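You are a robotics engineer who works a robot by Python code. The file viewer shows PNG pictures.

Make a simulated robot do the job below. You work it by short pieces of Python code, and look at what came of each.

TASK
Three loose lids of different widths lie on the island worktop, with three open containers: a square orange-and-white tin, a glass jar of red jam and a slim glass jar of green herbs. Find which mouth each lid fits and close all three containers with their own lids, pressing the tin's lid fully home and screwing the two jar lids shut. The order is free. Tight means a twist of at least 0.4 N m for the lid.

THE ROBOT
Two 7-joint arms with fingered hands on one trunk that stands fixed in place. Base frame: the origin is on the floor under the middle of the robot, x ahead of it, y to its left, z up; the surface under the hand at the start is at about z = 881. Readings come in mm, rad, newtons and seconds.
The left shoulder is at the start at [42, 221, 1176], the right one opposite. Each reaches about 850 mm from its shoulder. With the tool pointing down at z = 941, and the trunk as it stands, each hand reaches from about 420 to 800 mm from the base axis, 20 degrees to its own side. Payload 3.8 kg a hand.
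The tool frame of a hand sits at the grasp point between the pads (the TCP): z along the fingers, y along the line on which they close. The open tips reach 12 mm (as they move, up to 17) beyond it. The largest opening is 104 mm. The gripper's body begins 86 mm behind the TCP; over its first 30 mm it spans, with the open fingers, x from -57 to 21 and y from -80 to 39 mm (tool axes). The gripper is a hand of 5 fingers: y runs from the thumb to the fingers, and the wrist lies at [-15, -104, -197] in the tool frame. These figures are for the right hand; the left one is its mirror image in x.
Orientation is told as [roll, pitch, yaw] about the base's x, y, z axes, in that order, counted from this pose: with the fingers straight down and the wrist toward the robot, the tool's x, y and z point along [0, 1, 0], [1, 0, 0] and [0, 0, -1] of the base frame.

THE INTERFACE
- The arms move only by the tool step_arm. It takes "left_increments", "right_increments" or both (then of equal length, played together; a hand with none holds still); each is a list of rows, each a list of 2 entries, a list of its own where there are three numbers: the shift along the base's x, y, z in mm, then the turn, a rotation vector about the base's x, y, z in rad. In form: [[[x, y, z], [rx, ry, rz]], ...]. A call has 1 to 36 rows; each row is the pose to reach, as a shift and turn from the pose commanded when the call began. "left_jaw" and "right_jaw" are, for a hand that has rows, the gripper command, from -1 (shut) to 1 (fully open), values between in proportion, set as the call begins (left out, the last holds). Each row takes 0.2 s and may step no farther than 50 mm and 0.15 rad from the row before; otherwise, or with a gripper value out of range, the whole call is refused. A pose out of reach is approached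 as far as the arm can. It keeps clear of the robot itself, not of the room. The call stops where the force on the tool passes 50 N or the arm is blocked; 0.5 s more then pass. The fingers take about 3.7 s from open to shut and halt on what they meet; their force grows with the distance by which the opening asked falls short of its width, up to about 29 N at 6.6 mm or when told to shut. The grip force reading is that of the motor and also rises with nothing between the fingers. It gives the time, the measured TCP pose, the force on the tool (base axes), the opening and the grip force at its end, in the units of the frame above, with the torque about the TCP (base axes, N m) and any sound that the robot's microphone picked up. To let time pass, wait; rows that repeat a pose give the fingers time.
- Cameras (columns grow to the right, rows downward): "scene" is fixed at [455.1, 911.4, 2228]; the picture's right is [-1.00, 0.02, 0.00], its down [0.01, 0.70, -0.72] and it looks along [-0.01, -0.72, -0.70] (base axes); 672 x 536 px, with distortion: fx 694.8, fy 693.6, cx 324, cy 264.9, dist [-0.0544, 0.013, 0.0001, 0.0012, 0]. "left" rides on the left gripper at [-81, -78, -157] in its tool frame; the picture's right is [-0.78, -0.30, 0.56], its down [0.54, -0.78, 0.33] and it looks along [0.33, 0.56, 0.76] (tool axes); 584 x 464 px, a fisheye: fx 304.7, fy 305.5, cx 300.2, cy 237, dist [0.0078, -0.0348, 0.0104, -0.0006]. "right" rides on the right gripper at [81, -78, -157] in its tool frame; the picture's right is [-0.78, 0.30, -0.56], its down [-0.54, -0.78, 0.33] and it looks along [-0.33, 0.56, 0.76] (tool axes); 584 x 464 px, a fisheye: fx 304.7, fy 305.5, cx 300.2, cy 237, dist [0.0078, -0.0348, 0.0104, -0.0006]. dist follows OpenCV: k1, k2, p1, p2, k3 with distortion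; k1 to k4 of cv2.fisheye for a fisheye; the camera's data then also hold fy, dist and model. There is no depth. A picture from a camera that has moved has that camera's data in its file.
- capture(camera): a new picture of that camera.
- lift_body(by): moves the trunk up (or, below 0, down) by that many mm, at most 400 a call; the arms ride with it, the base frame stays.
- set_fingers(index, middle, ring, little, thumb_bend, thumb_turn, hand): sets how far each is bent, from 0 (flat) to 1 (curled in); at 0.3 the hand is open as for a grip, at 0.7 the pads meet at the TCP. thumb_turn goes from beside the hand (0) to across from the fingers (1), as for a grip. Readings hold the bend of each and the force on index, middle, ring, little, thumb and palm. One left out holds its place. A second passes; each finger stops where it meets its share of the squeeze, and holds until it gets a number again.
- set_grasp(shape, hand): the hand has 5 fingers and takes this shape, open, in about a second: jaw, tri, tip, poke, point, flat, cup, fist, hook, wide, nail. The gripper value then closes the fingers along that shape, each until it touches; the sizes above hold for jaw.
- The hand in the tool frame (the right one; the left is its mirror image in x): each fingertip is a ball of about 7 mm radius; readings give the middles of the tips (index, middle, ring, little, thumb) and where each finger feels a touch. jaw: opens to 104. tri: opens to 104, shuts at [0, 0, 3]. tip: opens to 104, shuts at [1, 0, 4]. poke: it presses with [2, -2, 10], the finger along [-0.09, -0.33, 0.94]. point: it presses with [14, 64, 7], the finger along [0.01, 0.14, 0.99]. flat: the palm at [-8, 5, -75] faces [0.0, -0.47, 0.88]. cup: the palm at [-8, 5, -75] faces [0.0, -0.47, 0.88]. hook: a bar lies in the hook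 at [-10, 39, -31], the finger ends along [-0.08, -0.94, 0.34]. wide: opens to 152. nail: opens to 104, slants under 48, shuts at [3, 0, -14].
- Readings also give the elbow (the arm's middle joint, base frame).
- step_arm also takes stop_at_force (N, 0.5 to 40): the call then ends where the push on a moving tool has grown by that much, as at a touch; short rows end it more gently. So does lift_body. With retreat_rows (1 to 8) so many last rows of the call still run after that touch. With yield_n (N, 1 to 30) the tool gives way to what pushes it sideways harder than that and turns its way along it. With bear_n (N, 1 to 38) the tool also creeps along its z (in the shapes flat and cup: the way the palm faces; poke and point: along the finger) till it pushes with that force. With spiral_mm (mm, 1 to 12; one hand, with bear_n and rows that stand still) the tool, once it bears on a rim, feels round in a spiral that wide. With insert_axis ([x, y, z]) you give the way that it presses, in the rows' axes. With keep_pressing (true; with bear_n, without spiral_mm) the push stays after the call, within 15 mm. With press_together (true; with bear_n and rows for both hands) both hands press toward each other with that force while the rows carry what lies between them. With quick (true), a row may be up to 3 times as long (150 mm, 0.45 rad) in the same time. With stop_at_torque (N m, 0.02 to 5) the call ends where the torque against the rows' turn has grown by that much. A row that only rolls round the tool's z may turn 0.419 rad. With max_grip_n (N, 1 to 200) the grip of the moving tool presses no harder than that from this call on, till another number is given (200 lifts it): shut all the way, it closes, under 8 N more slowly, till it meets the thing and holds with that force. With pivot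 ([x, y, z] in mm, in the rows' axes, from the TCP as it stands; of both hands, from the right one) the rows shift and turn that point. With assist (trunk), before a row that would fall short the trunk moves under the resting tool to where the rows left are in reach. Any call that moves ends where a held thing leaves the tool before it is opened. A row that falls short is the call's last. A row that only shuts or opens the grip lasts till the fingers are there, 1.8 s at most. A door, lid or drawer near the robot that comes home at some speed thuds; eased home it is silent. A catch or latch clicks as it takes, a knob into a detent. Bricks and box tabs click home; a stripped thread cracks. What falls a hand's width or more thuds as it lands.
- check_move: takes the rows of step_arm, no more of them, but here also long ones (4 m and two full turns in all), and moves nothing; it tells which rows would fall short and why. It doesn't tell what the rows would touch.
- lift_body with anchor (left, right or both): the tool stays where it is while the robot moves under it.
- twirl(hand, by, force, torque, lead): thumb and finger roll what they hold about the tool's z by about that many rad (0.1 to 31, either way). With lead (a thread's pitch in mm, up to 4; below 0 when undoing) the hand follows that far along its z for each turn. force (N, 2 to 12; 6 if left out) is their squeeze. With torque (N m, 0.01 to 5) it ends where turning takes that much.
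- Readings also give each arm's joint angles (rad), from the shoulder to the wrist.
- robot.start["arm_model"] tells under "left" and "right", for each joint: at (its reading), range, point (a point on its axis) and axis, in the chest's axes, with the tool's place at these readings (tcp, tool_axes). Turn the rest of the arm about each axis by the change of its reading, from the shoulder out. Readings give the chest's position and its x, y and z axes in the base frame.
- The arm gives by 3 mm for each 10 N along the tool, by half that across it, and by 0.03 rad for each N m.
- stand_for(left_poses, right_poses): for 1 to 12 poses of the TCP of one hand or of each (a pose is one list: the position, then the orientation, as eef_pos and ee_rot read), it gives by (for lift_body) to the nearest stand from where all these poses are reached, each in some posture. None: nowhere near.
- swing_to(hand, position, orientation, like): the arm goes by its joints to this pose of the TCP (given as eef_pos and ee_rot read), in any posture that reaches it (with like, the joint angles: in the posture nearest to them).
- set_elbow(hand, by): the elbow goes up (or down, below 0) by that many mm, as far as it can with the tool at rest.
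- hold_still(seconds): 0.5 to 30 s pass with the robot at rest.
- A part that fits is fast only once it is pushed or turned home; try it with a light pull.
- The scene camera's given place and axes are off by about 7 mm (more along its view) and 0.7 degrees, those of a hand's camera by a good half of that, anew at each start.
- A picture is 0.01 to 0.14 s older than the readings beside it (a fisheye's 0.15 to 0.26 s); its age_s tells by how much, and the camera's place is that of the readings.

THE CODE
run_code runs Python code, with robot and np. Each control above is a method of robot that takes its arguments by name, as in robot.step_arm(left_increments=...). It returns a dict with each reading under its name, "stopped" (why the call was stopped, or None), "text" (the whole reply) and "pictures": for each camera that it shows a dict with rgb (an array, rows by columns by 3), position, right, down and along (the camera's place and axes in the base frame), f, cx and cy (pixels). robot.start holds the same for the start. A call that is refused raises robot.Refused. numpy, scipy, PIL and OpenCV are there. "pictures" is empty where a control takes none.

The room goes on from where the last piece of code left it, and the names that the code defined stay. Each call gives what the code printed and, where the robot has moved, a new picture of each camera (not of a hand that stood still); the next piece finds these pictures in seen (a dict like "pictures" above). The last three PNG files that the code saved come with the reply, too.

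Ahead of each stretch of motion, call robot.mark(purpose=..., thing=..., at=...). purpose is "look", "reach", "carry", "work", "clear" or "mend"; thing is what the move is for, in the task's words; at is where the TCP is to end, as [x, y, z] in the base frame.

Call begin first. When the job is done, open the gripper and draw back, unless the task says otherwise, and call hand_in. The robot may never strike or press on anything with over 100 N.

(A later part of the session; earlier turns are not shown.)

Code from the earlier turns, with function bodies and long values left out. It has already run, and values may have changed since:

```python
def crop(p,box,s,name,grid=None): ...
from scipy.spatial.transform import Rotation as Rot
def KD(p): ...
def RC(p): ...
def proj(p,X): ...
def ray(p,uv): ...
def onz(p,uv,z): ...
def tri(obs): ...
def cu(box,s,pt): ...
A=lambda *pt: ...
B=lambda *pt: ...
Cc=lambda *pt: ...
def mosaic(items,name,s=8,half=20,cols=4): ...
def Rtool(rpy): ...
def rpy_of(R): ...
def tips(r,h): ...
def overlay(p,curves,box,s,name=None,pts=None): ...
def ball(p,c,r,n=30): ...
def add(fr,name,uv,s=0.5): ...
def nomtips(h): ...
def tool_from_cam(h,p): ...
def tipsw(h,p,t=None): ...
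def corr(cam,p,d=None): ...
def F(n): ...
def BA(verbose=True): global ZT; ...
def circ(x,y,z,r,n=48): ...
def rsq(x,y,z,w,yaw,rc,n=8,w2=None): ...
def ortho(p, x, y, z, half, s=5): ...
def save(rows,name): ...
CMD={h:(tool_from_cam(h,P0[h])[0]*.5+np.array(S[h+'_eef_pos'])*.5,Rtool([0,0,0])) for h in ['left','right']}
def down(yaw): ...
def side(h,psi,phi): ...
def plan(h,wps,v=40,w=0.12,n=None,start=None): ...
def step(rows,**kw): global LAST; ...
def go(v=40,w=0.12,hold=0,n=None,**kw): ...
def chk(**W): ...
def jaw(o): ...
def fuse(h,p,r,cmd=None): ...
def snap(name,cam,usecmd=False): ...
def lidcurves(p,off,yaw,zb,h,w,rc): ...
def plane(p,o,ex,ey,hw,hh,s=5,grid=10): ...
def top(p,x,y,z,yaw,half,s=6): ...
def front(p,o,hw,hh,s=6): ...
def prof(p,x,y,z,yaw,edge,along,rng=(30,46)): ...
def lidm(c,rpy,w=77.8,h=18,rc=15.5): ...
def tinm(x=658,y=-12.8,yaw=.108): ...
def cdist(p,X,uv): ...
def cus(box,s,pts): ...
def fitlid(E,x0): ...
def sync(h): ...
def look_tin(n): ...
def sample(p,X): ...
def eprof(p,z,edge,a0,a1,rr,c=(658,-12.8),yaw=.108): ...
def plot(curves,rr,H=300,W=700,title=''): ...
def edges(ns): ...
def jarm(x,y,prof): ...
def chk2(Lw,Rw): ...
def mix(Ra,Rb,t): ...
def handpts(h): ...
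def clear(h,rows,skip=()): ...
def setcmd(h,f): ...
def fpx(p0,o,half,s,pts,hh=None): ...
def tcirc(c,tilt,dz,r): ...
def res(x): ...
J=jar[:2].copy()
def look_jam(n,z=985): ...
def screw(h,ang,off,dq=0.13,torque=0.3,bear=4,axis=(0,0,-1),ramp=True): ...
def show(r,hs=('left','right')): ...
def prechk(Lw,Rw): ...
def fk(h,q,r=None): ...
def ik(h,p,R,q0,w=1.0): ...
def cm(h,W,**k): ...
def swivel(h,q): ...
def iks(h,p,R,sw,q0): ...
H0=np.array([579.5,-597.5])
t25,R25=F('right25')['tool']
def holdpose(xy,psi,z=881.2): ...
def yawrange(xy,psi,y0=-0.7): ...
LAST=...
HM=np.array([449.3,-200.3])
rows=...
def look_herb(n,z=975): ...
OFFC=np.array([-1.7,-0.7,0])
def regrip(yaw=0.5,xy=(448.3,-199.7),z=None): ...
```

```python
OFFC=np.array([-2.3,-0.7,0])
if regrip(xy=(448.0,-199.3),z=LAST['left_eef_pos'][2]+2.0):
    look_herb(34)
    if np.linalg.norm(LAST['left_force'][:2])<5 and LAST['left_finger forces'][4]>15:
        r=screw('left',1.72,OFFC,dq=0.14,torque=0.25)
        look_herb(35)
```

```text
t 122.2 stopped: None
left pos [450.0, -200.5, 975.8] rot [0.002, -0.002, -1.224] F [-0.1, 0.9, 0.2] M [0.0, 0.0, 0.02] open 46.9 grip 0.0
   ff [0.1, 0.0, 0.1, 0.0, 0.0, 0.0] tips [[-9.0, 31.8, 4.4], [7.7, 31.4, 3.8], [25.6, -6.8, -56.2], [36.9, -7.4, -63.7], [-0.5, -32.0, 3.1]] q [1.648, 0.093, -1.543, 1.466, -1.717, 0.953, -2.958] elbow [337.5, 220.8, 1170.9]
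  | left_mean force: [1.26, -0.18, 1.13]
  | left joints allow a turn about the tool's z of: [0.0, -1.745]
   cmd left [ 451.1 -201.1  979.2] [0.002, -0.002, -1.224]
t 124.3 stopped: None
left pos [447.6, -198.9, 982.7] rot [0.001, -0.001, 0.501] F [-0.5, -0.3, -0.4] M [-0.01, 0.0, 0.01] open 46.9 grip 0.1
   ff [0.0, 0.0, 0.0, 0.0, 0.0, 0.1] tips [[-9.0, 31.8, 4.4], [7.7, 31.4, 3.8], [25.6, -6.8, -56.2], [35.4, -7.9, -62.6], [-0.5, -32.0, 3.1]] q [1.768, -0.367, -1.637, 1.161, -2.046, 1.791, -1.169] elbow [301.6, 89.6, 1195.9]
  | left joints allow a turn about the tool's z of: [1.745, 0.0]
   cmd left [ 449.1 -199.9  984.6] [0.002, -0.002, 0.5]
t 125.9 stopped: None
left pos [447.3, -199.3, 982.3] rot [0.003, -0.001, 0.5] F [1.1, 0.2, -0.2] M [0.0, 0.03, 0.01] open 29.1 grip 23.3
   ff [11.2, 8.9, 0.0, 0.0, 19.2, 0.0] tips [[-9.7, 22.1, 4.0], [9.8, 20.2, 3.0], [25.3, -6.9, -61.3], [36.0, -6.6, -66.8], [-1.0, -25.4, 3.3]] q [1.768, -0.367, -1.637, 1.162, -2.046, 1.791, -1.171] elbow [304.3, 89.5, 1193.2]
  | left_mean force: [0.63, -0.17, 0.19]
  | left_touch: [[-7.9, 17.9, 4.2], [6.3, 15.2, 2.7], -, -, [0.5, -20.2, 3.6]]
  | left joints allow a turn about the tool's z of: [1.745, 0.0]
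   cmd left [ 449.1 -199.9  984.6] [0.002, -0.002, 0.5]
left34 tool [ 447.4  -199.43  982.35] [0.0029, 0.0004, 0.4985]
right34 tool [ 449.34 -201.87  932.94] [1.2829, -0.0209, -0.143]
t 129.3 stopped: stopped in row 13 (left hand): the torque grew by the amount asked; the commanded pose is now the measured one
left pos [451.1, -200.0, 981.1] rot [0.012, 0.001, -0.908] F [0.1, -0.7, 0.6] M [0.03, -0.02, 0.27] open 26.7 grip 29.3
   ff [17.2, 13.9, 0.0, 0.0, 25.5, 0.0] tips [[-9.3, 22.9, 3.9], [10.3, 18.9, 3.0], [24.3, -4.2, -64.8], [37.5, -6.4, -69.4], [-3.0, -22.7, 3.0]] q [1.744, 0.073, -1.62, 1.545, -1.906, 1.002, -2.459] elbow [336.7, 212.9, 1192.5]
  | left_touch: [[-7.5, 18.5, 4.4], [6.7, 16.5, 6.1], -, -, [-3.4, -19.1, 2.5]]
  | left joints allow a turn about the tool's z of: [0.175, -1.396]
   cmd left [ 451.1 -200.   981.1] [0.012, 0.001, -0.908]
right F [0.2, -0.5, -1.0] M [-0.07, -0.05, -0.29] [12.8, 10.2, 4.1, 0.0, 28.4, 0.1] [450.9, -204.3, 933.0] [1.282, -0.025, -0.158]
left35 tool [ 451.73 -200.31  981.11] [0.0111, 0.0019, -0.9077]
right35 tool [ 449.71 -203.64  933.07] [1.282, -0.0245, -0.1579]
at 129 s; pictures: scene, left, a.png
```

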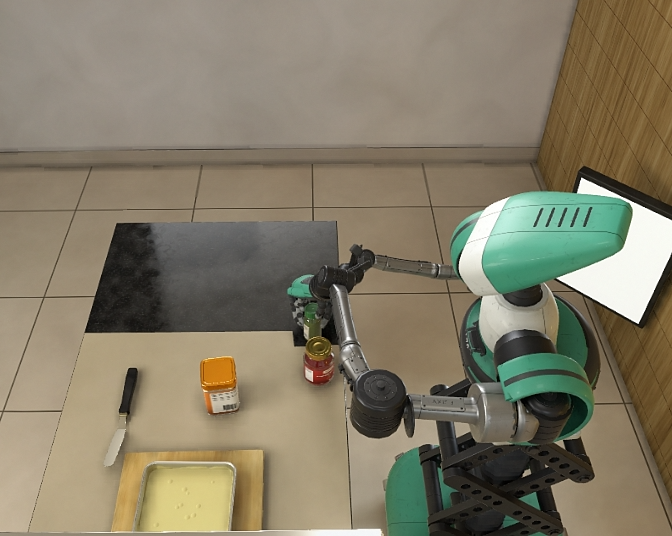

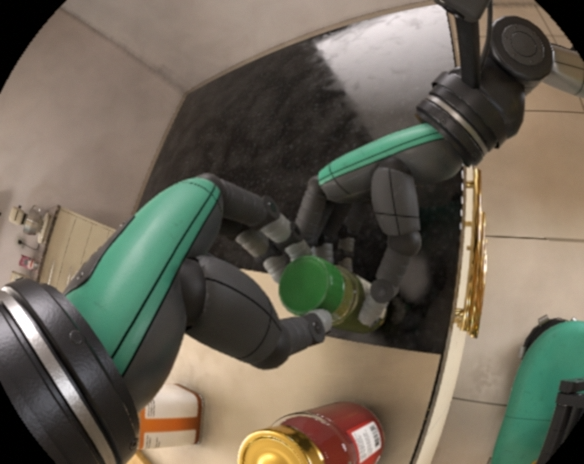

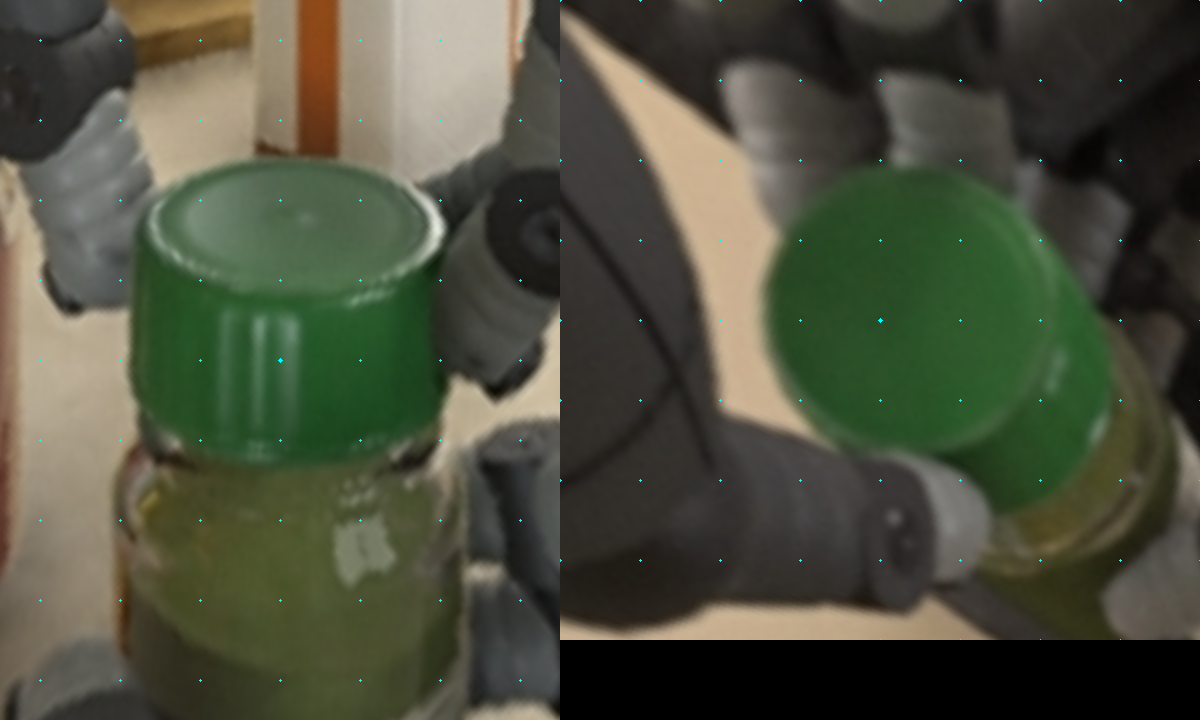

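```python
r=screw('left',0.31,np.array([-3.5,0,0]),dq=0.035,torque=0.36,bear=4,ramp=False)
show(r,['right'])
look_herb(36)
```

```text
t 132.1 stopped: None
left pos [453.0, -201.8, 981.1] rot [0.01, -0.005, -1.21] F [2.2, -0.5, 3.8] M [-0.02, -0.07, 0.57] open 26.6 grip 29.3
   ff [17.8, 16.4, 0.0, 0.0, 25.0, 0.0] tips [[-9.3, 22.9, 3.9], [9.8, 17.6, 3.1], [24.3, -4.2, -64.8], [37.5, -6.4, -69.4], [0.2, -23.0, 1.8]] q [1.686, 0.087, -1.566, 1.463, -1.702, 0.939, -2.936] elbow [338.1, 218.3, 1176.0]
  | left_touch: [[-8.0, 19.2, 4.3], [4.9, 15.6, 6.7], -, -, [-0.7, -17.6, 2.0]]
  | left joints allow a turn about the tool's z of: [0.0, -1.745]
   cmd left [ 453.  -201.8  981.1] [0.01, -0.005, -1.21]
right F [-0.8, 0.2, -1.9] M [-0.11, -0.01, -0.55] [11.8, 11.4, 4.1, 0.0, 30.8, 0.0] [450.8, -204.5, 933.0] [1.279, -0.023, -0.167]
t 132.1 stopped: None
right pos [450.8, -204.5, 933.0] rot [1.279, -0.023, -0.167] F [-0.8, 0.2, -1.9] M [-0.11, -0.01, -0.55] open 30.6 grip 28.7
   ff [11.8, 11.4, 4.1, 0.0, 30.8, 0.0] tips [[6.0, 22.3, 3.8], [-11.5, 22.7, 2.8], [-27.5, 21.2, 0.1], [-42.9, 21.7, -11.6], [1.2, -27.3, 3.1]] q [-0.216, 0.501, 0.262, 2.056, 1.609, -0.827, 0.328] elbow [-11.7, -366.7, 925.4]
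  | right_touch: [[5.3, 17.5, 2.2], [-10.4, 19.5, 4.5], [-26.7, 16.9, 1.1], -, [0.0, -23.1, 0.5]]
left36 tool [ 453.27 -201.4   980.92] [0.01, -0.0032, -1.2104]
right36 tool [ 449.97 -203.82  932.61] [1.2788, -0.0236, -0.1666]
at 132 s; pictures: scene, left, a.png
```

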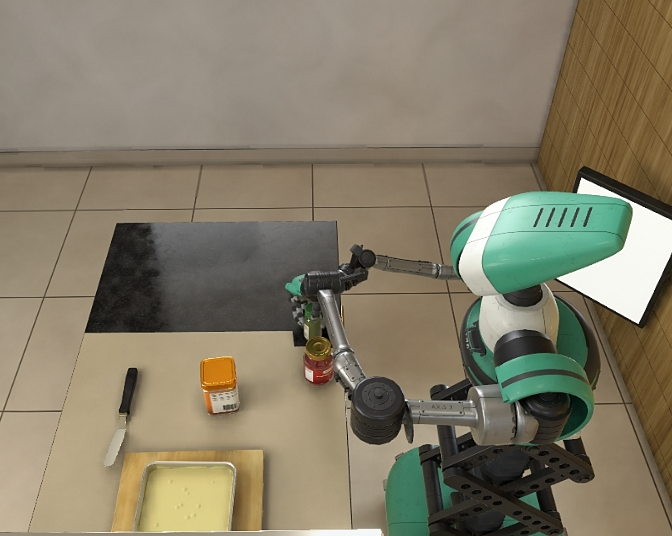

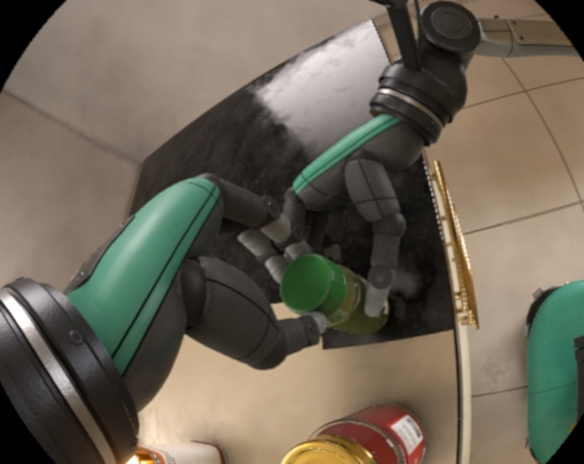

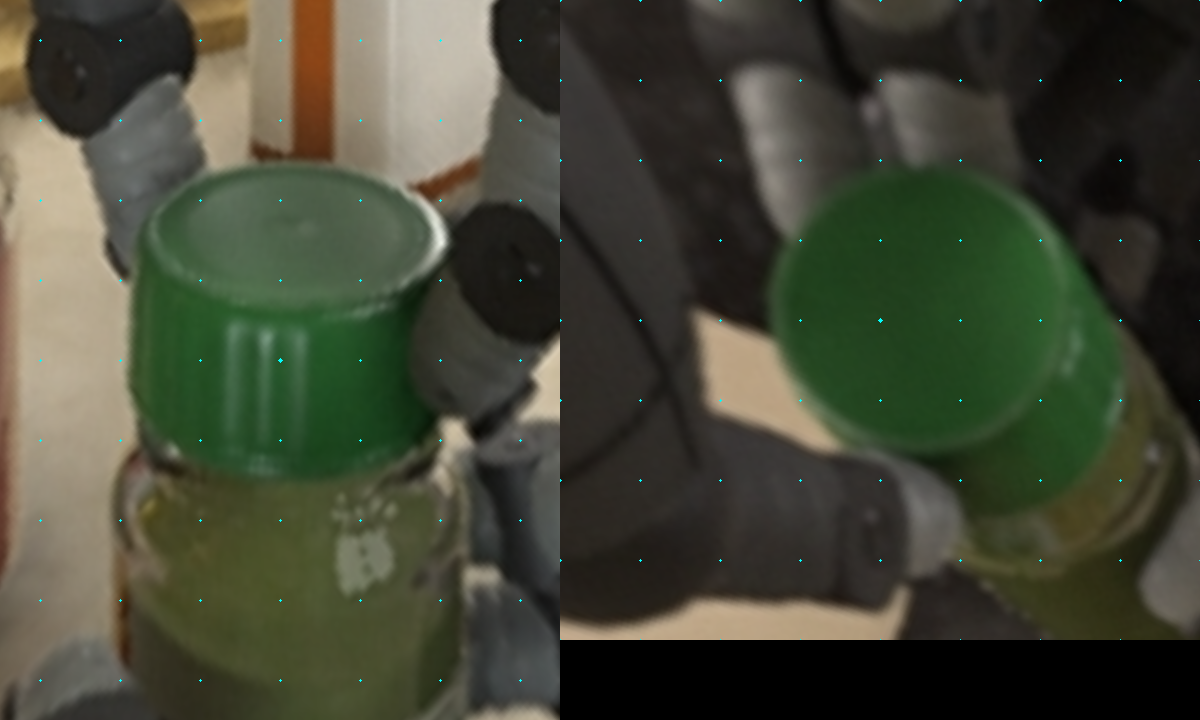

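```python
Lend=np.array([450,90,1110.])
robot.mark(purpose='clear',thing="the herb jar's green lid",at=Lend.tolist())
r=step({'left':[[[0,0,0],[0,0,0]]]},left_jaw=jaw(58)); sync('left')
W=[(CMD['left'][0]+[0,2,45],down(-1.17)),((451,-120,1075),down(-0.95)),(Lend,down(-0.5))]
n,t=cm('left',W,v=36); print(n,t)
if max(r['left_finger forces'])<1 and t.startswith('every'):
    r=go(left=W,v=36,left_jaw=1)
show(r,['right'])
q=snap('right37','right'); snap('scene37','scene'); snap('left37','left')
c=(450.5,-202.5)
save([[front(q,(*c,940),40,70,6),front(F('right27'),(*HM,940),40,70,6),front(F('scene37'),(*c,940),40,70,6)]],'a.png')
save([[front(F('left37'),(*c,940),40,70,6),front(q,(*J,945),50,70,6)]],'b.png')
```

```text
t 134.2 stopped: None
left pos [453.2, -201.8, 980.7] rot [0.01, -0.005, -1.21] F [-1.1, -0.7, 0.3] M [0.03, -0.03, 0.01] open 57.4 grip 0.2
   ff [0.1, 0.0, 0.0, 0.0, 0.0, 0.0] tips [[-9.2, 36.2, 4.5], [9.2, 35.5, 2.7], [25.0, -6.7, -56.2], [37.0, -8.7, -62.8], [0.1, -36.4, 1.7]] q [1.686, 0.087, -1.566, 1.463, -1.703, 0.939, -2.936] elbow [338.1, 218.3, 1176.0]
  | left_mean force: [0.39, -0.12, 0.47]
  | left joints allow a turn about the tool's z of: [0.0, -1.745]
   cmd left [ 453.  -201.8  981.1] [0.01, -0.005, -1.21]
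13 every row is in reach
t 137.3 stopped: None
left pos [448.9, 89.8, 1107.4] rot [-0.006, 0.008, -0.519] F [0.3, 0.5, 0.0] M [0.01, 0.0, -0.01] open 95.9 grip 0.1
   ff [0.0, 0.0, 0.1, 0.1, 0.0, 0.0] tips [[-9.1, 57.0, 2.7], [8.7, 59.7, 4.3], [25.0, -6.7, -56.2], [36.6, -9.6, -62.8], [0.0, -58.7, 1.1]] q [1.939, 0.956, -1.433, 2.119, -1.66, 1.286, -2.435] elbow [224.8, 441.5, 1227.8]
  | left joints allow a turn about the tool's z of: [0.349, -5.934]
   cmd left [ 450.   90. 1110.] [0.0, 0.0, -0.5]
t 137.3 stopped: None
right pos [449.9, -202.9, 934.1] rot [1.28, -0.022, -0.148] F [0.3, 0.4, 1.3] M [0.0, 0.0, 0.01] open 30.7 grip 29.1
   ff [13.3, 10.1, 3.9, 0.0, 26.7, 0.0] tips [[7.5, 23.2, 3.7], [-11.9, 23.5, 4.2], [-27.6, 23.6, 0.0], [-42.9, 21.7, -11.6], [0.2, -27.0, 3.1]] q [-0.204, 0.506, 0.26, 2.042, 1.627, -0.846, 0.316] elbow [-5.9, -370.0, 927.2]
  | right_touch: [[5.8, 19.5, 2.1], [-11.4, 19.5, 4.0], [-27.1, 17.6, 1.5], -, [-0.3, -21.7, 2.0]]
right37 tool [ 450.23 -203.17  933.52] [1.2803, -0.0228, -0.148]
left37 tool [ 448.33   90.18 1108.1 ] [-0.006, 0.0086, -0.5186]
at 138 s; pictures: scene, left, a.png, b.png
```

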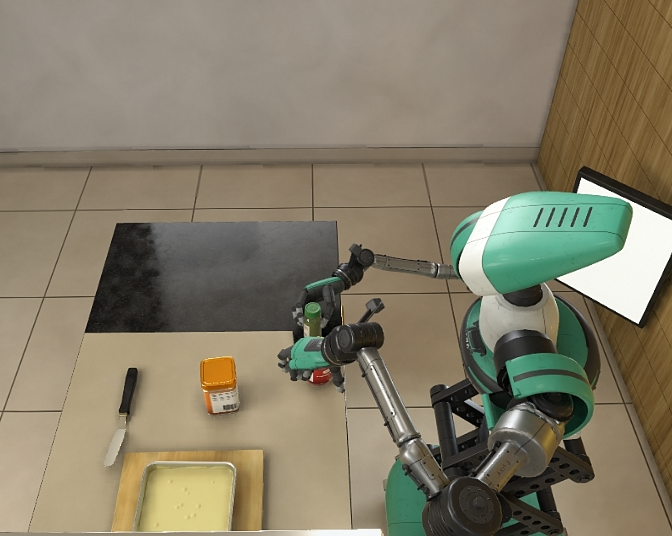

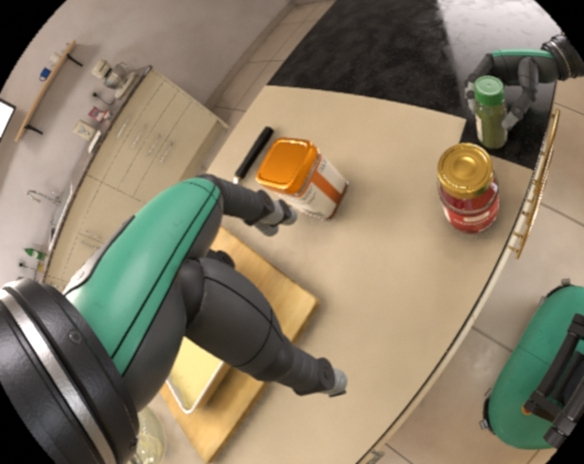

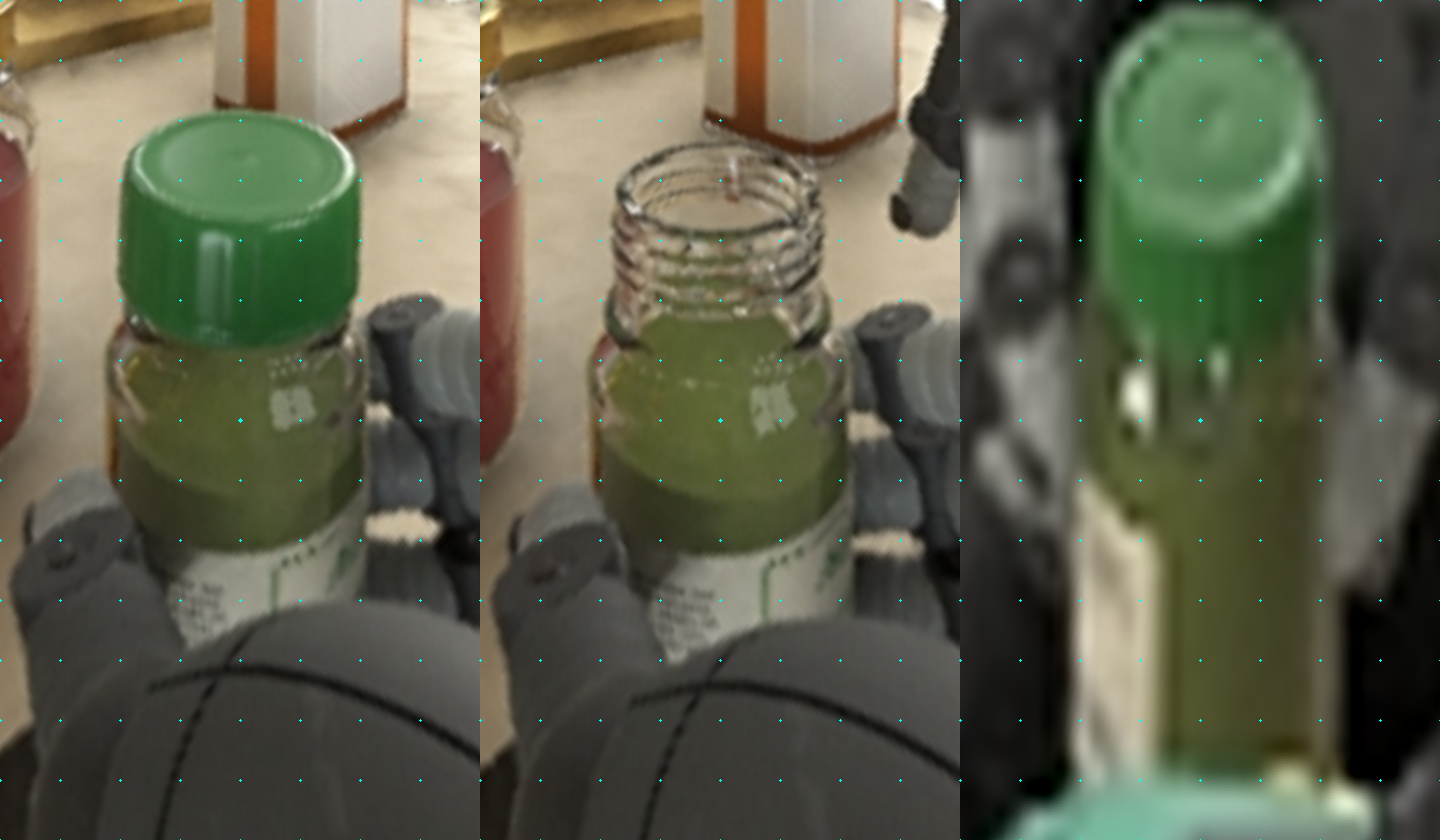

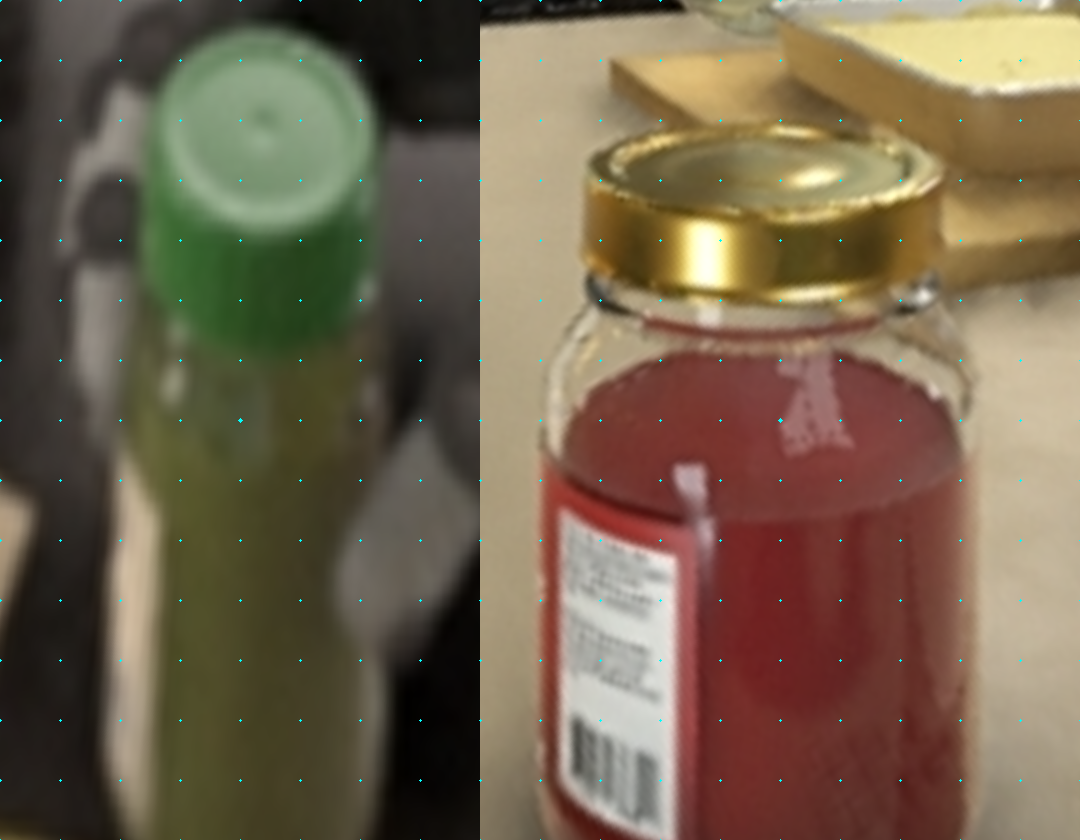

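```python
setcmd('right','right37'); Rn=Rot.from_rotvec([-0.018,0.015,0]).as_matrix()@CMD['right'][1]
def hp2(xy,dpsi,dz):
    R=Rot.from_euler('z',dpsi,degrees=True).as_matrix()@Rn; return np.r_[xy,933.3+dz],R
tgt=t25[:2]
W=[hp2((451,-207),-1,16),hp2((530,-400),-32,32),hp2(tgt+[-2,8],-58,18),hp2(tgt,-59,5)]
n,t=cm('right',W,v=32,w=.11); print(n,t)
if t.startswith('every'):
    robot.mark(purpose='carry',thing='the closed jar of green herbs',at=[round(tgt[0]),round(tgt[1]),933])
    r=go(right=W,v=32,w=.11)
    if not r['stopped']:
        r=step({'right':[[[0,0,-z],[0,0,0]] for z in (1.5,3,4.5,6,7.5,9,10.5,12,13.5)]},stop_at_force=3)
q=snap('right38','right'); snap('scene38','scene')
save([[front(q,(*H0,940),40,70,6),front(F('scene38'),(*H0,940),40,70,6),front(F('scene0'),(*H0,940),40,70,6)]],'a.png')
```

```text
18 every row is in reach
t 144.0 stopped: None
right pos [576.8, -599.1, 938.0] rot [1.262, -0.008, -1.183] F [0.2, -0.2, -2.5] M [-0.01, 0.01, 0.04] open 30.7 grip 28.7
   ff [13.8, 9.7, 3.6, 0.1, 26.5, 0.0] tips [[7.5, 23.2, 3.7], [-11.9, 23.5, 4.2], [-27.0, 21.5, 0.3], [-42.9, 21.7, -11.6], [0.3, -27.0, 3.2]] q [0.162, 0.625, 0.494, 1.408, 1.005, -0.48, 0.887] elbow [82.4, -402.3, 945.4]
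  | right_touch: [[6.1, 19.2, 1.9], [-10.8, 18.9, 3.4], [-27.1, 17.9, 1.6], -, [-0.3, -21.6, 2.4]]
  | right joints allow a turn about the tool's z of: [1.92, -0.175]
   cmd right [ 578.05 -597.16  938.3 ] [1.26, -0.011, -1.177]
t 146.0 stopped: stopped in row 7 (right hand): the force on the tool changed by as much as was asked; the commanded pose now lies on the row's line, as far along as the tool got
right pos [577.2, -596.6, 933.1] rot [1.262, -0.008, -1.183] F [-0.2, -0.2, -1.4] M [0.02, -0.05, 0.01] open 30.9 grip 28.7
   ff [13.7, 9.6, 3.5, 0.0, 26.4, 0.0] tips [[7.5, 23.2, 3.7], [-11.9, 23.5, 4.2], [-27.0, 21.5, 0.3], [-42.9, 21.7, -11.6], [0.6, -26.2, 3.1]] q [0.162, 0.621, 0.489, 1.396, 1.019, -0.468, 0.869] elbow [78.3, -402.6, 944.9]
  | right_touch: [[6.3, 20.0, 2.0], [-10.6, 18.6, 3.3], [-26.4, 18.5, 1.2], -, [1.3, -22.0, 1.8]]
  | right joints allow a turn about the tool's z of: [1.92, -0.175]
   cmd right [ 577.2 -596.6  933.1] [1.262, -0.008, -1.183]
right38 tool [ 577.29 -596.16  932.81] [1.2629, -0.0077, -1.1819]
at 146 s; pictures: scene, right, a.png
```

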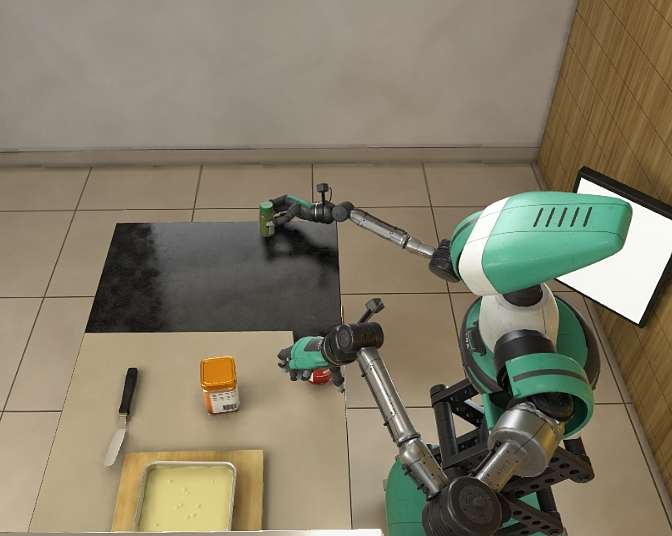

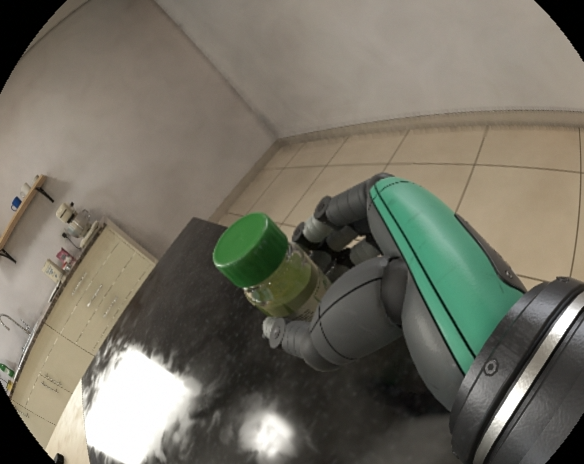

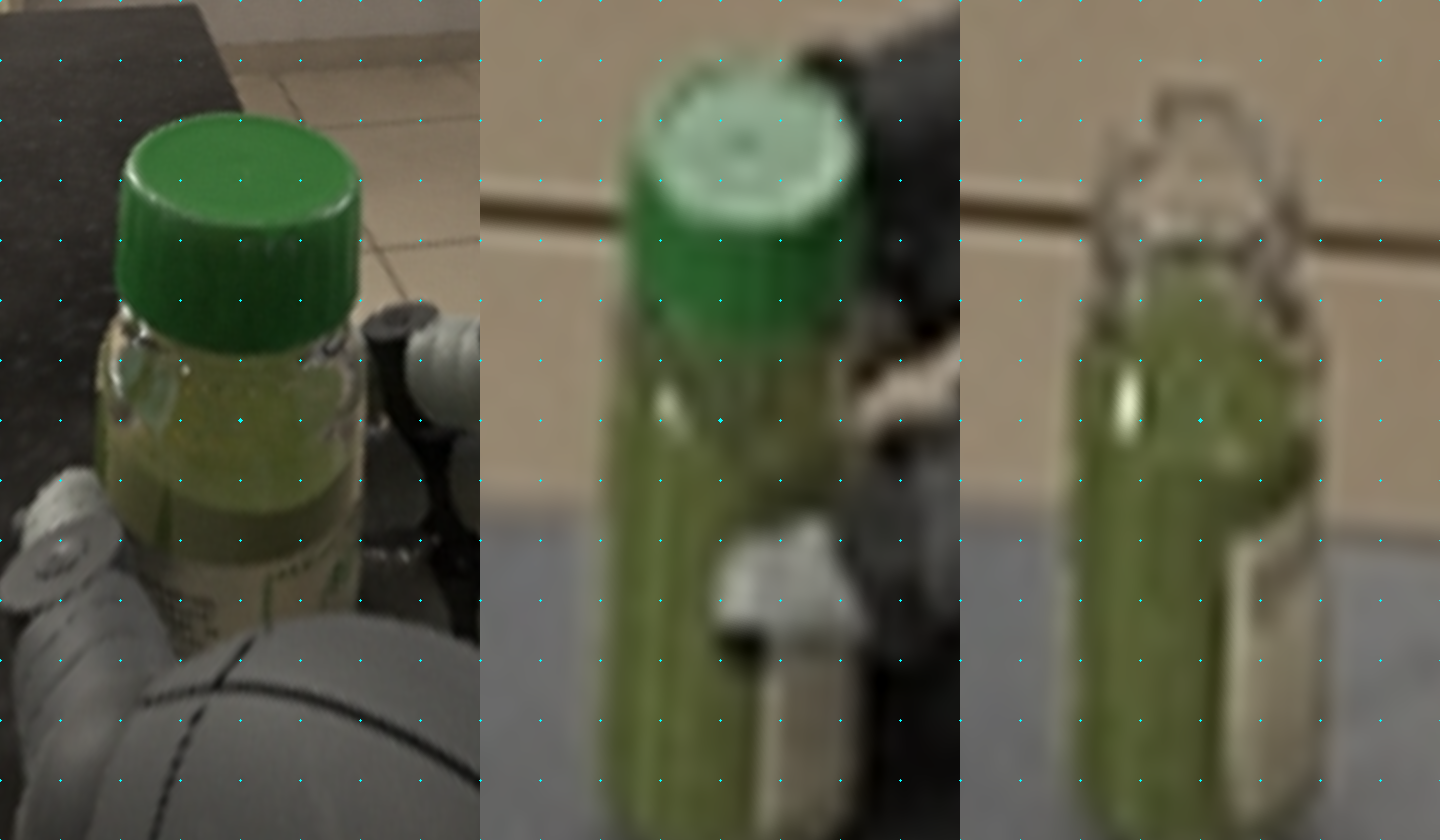

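```python
Rend=np.array([440,-560,1070.])
robot.mark(purpose='clear',thing='the closed jar of green herbs',at=Rend.tolist())
r=step({'right':[[[0,0,-1.5],[0,0,0]]]*5},right_jaw=jaw(76)); sync('right')
pr,Rr=CMD['right']
W=[(pr-Rr[:,2]*65,Rr),(pr-Rr[:,2]*115+[0,0,40],mix(Rr,side('right',25,40),.4)),(Rend,side('right',25,40))]
n,t=cm('right',W,v=28); print(n,t)
if max(r['right_finger forces'])<1 and t.startswith('every'):
    r=go(right=W,v=28,right_jaw=1)
q=snap('right39','right'); snap('scene39','scene'); p=snap('left39','left')
save([[front(q,(*H0,940),40,70,5),front(F('scene39'),(*H0,940),40,70,5),front(F('scene0'),(*H0,940),40,70,5),front(F('scene39'),(658,-11,940),55,105,3.34)]],'a.png')
save([[crop(F('scene0'),(80,190,360,536),2.5,None),crop(F('scene39'),(80,190,360,536),2.5,None)]],'b.png')
save([[front(F('right37'),(658,-11,950),65,70,5),front(F('right15'),(658,-11,950),65,70,5)]],'c.png')
```

```text
t 147.8 stopped: None
right pos [577.3, -597.5, 931.0] rot [1.262, -0.008, -1.183] F [0.1, -0.1, -0.2] M [-0.01, 0.0, -0.02] open 74.3 grip 0.0
   ff [0.0, 0.0, 0.0, 0.0, 0.0, 0.0] tips [[6.3, 44.5, 2.6], [-10.5, 44.4, 3.3], [-26.5, 45.6, 1.1], [-41.3, 43.8, -12.5], [-0.7, -46.2, 3.3]] q [0.164, 0.62, 0.485, 1.391, 1.021, -0.463, 0.866] elbow [78.3, -402.6, 944.9]
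  | right_mean force: [0.01, 0.14, 0.19]
  | right joints allow a turn about the tool's z of: [1.92, 0.0]
   cmd right [ 577.2 -596.6  931.6] [1.262, -0.008, -1.183]
11 every row is in reach
t 150.8 stopped: None
right pos [441.2, -559.2, 1068.6] rot [0.873, 0.001, -1.129] F [0.8, -0.2, -0.6] M [0.0, -0.01, -0.01] open 98.9 grip 0.1
   ff [0.0, 0.0, 0.1, 0.1, 0.0, 0.0] tips [[6.5, 59.5, 2.6], [-10.9, 58.8, 4.2], [-27.3, 59.5, 0.4], [-42.1, 55.9, -17.4], [0.0, -58.8, 2.4]] q [-0.307, 0.841, 0.981, 2.04, 0.941, -1.162, 1.23] elbow [-15.0, -453.4, 1006.9]
  | right joints allow a turn about the tool's z of: [2.618, -3.665]
   cmd right [ 440. -560. 1070.] [0.873, 0.0, -1.134]
right39 tool [ 441.52 -559.48 1068.42] [0.8728, 0.0005, -1.1284]
left39 tool [ 448.28   89.89 1108.21] [-0.0053, 0.0088, -0.5188]
at 151 s; pictures: scene, right, a.png, b.png, c.png
```

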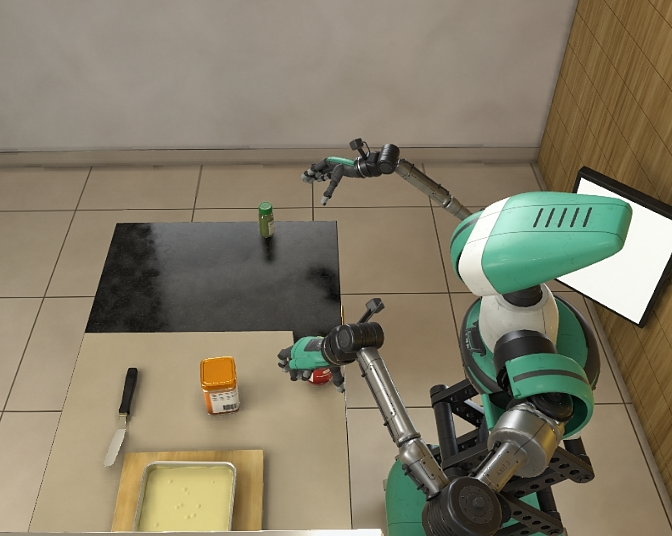

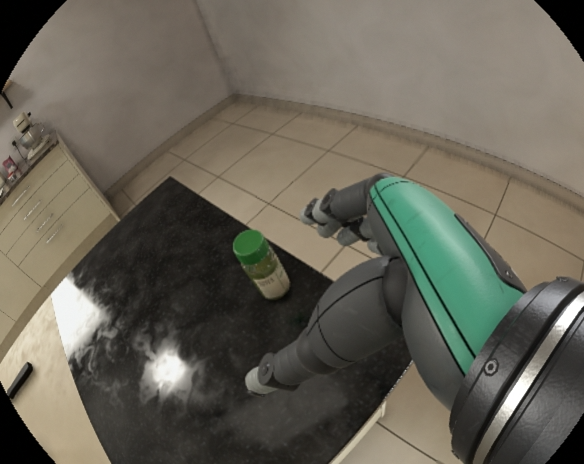

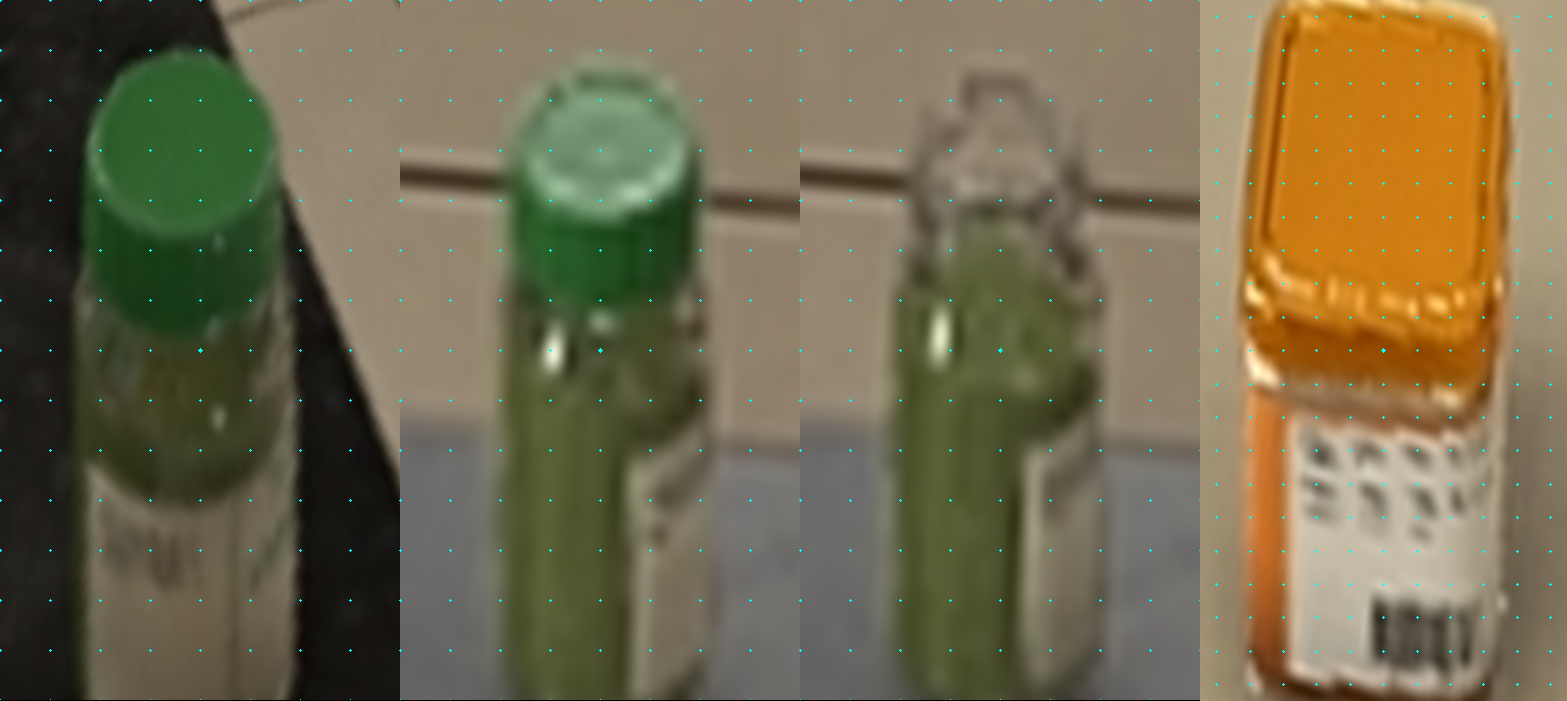

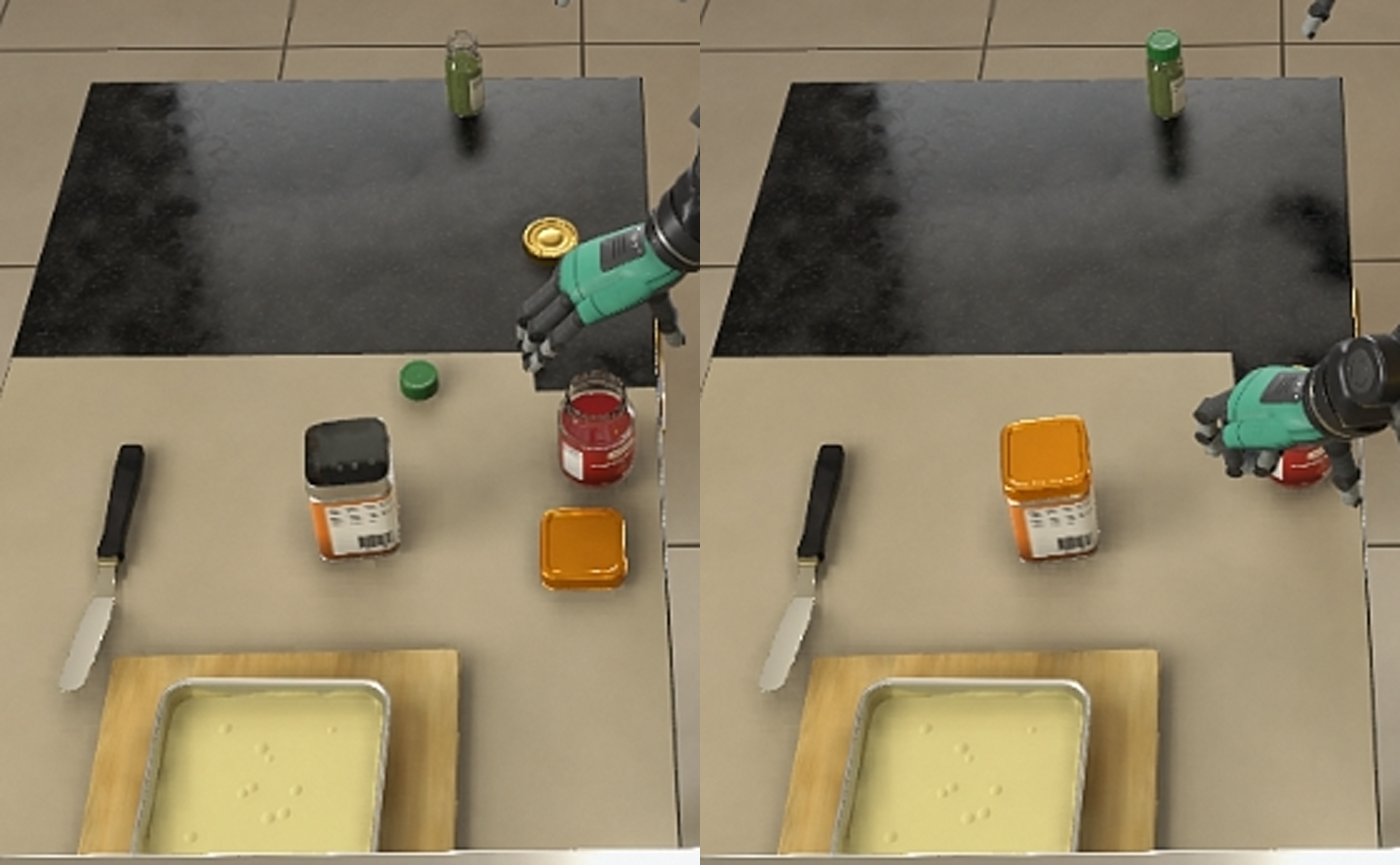

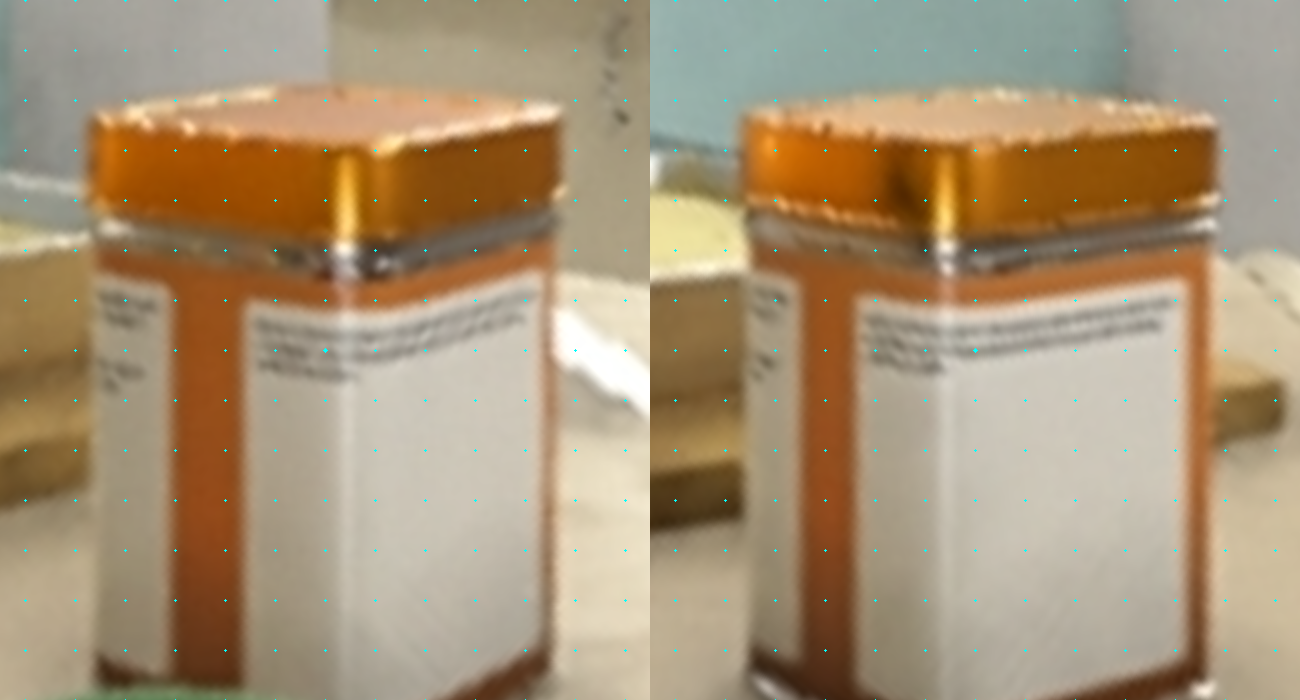

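Request:
hand_in()

```text
Handed in.
```

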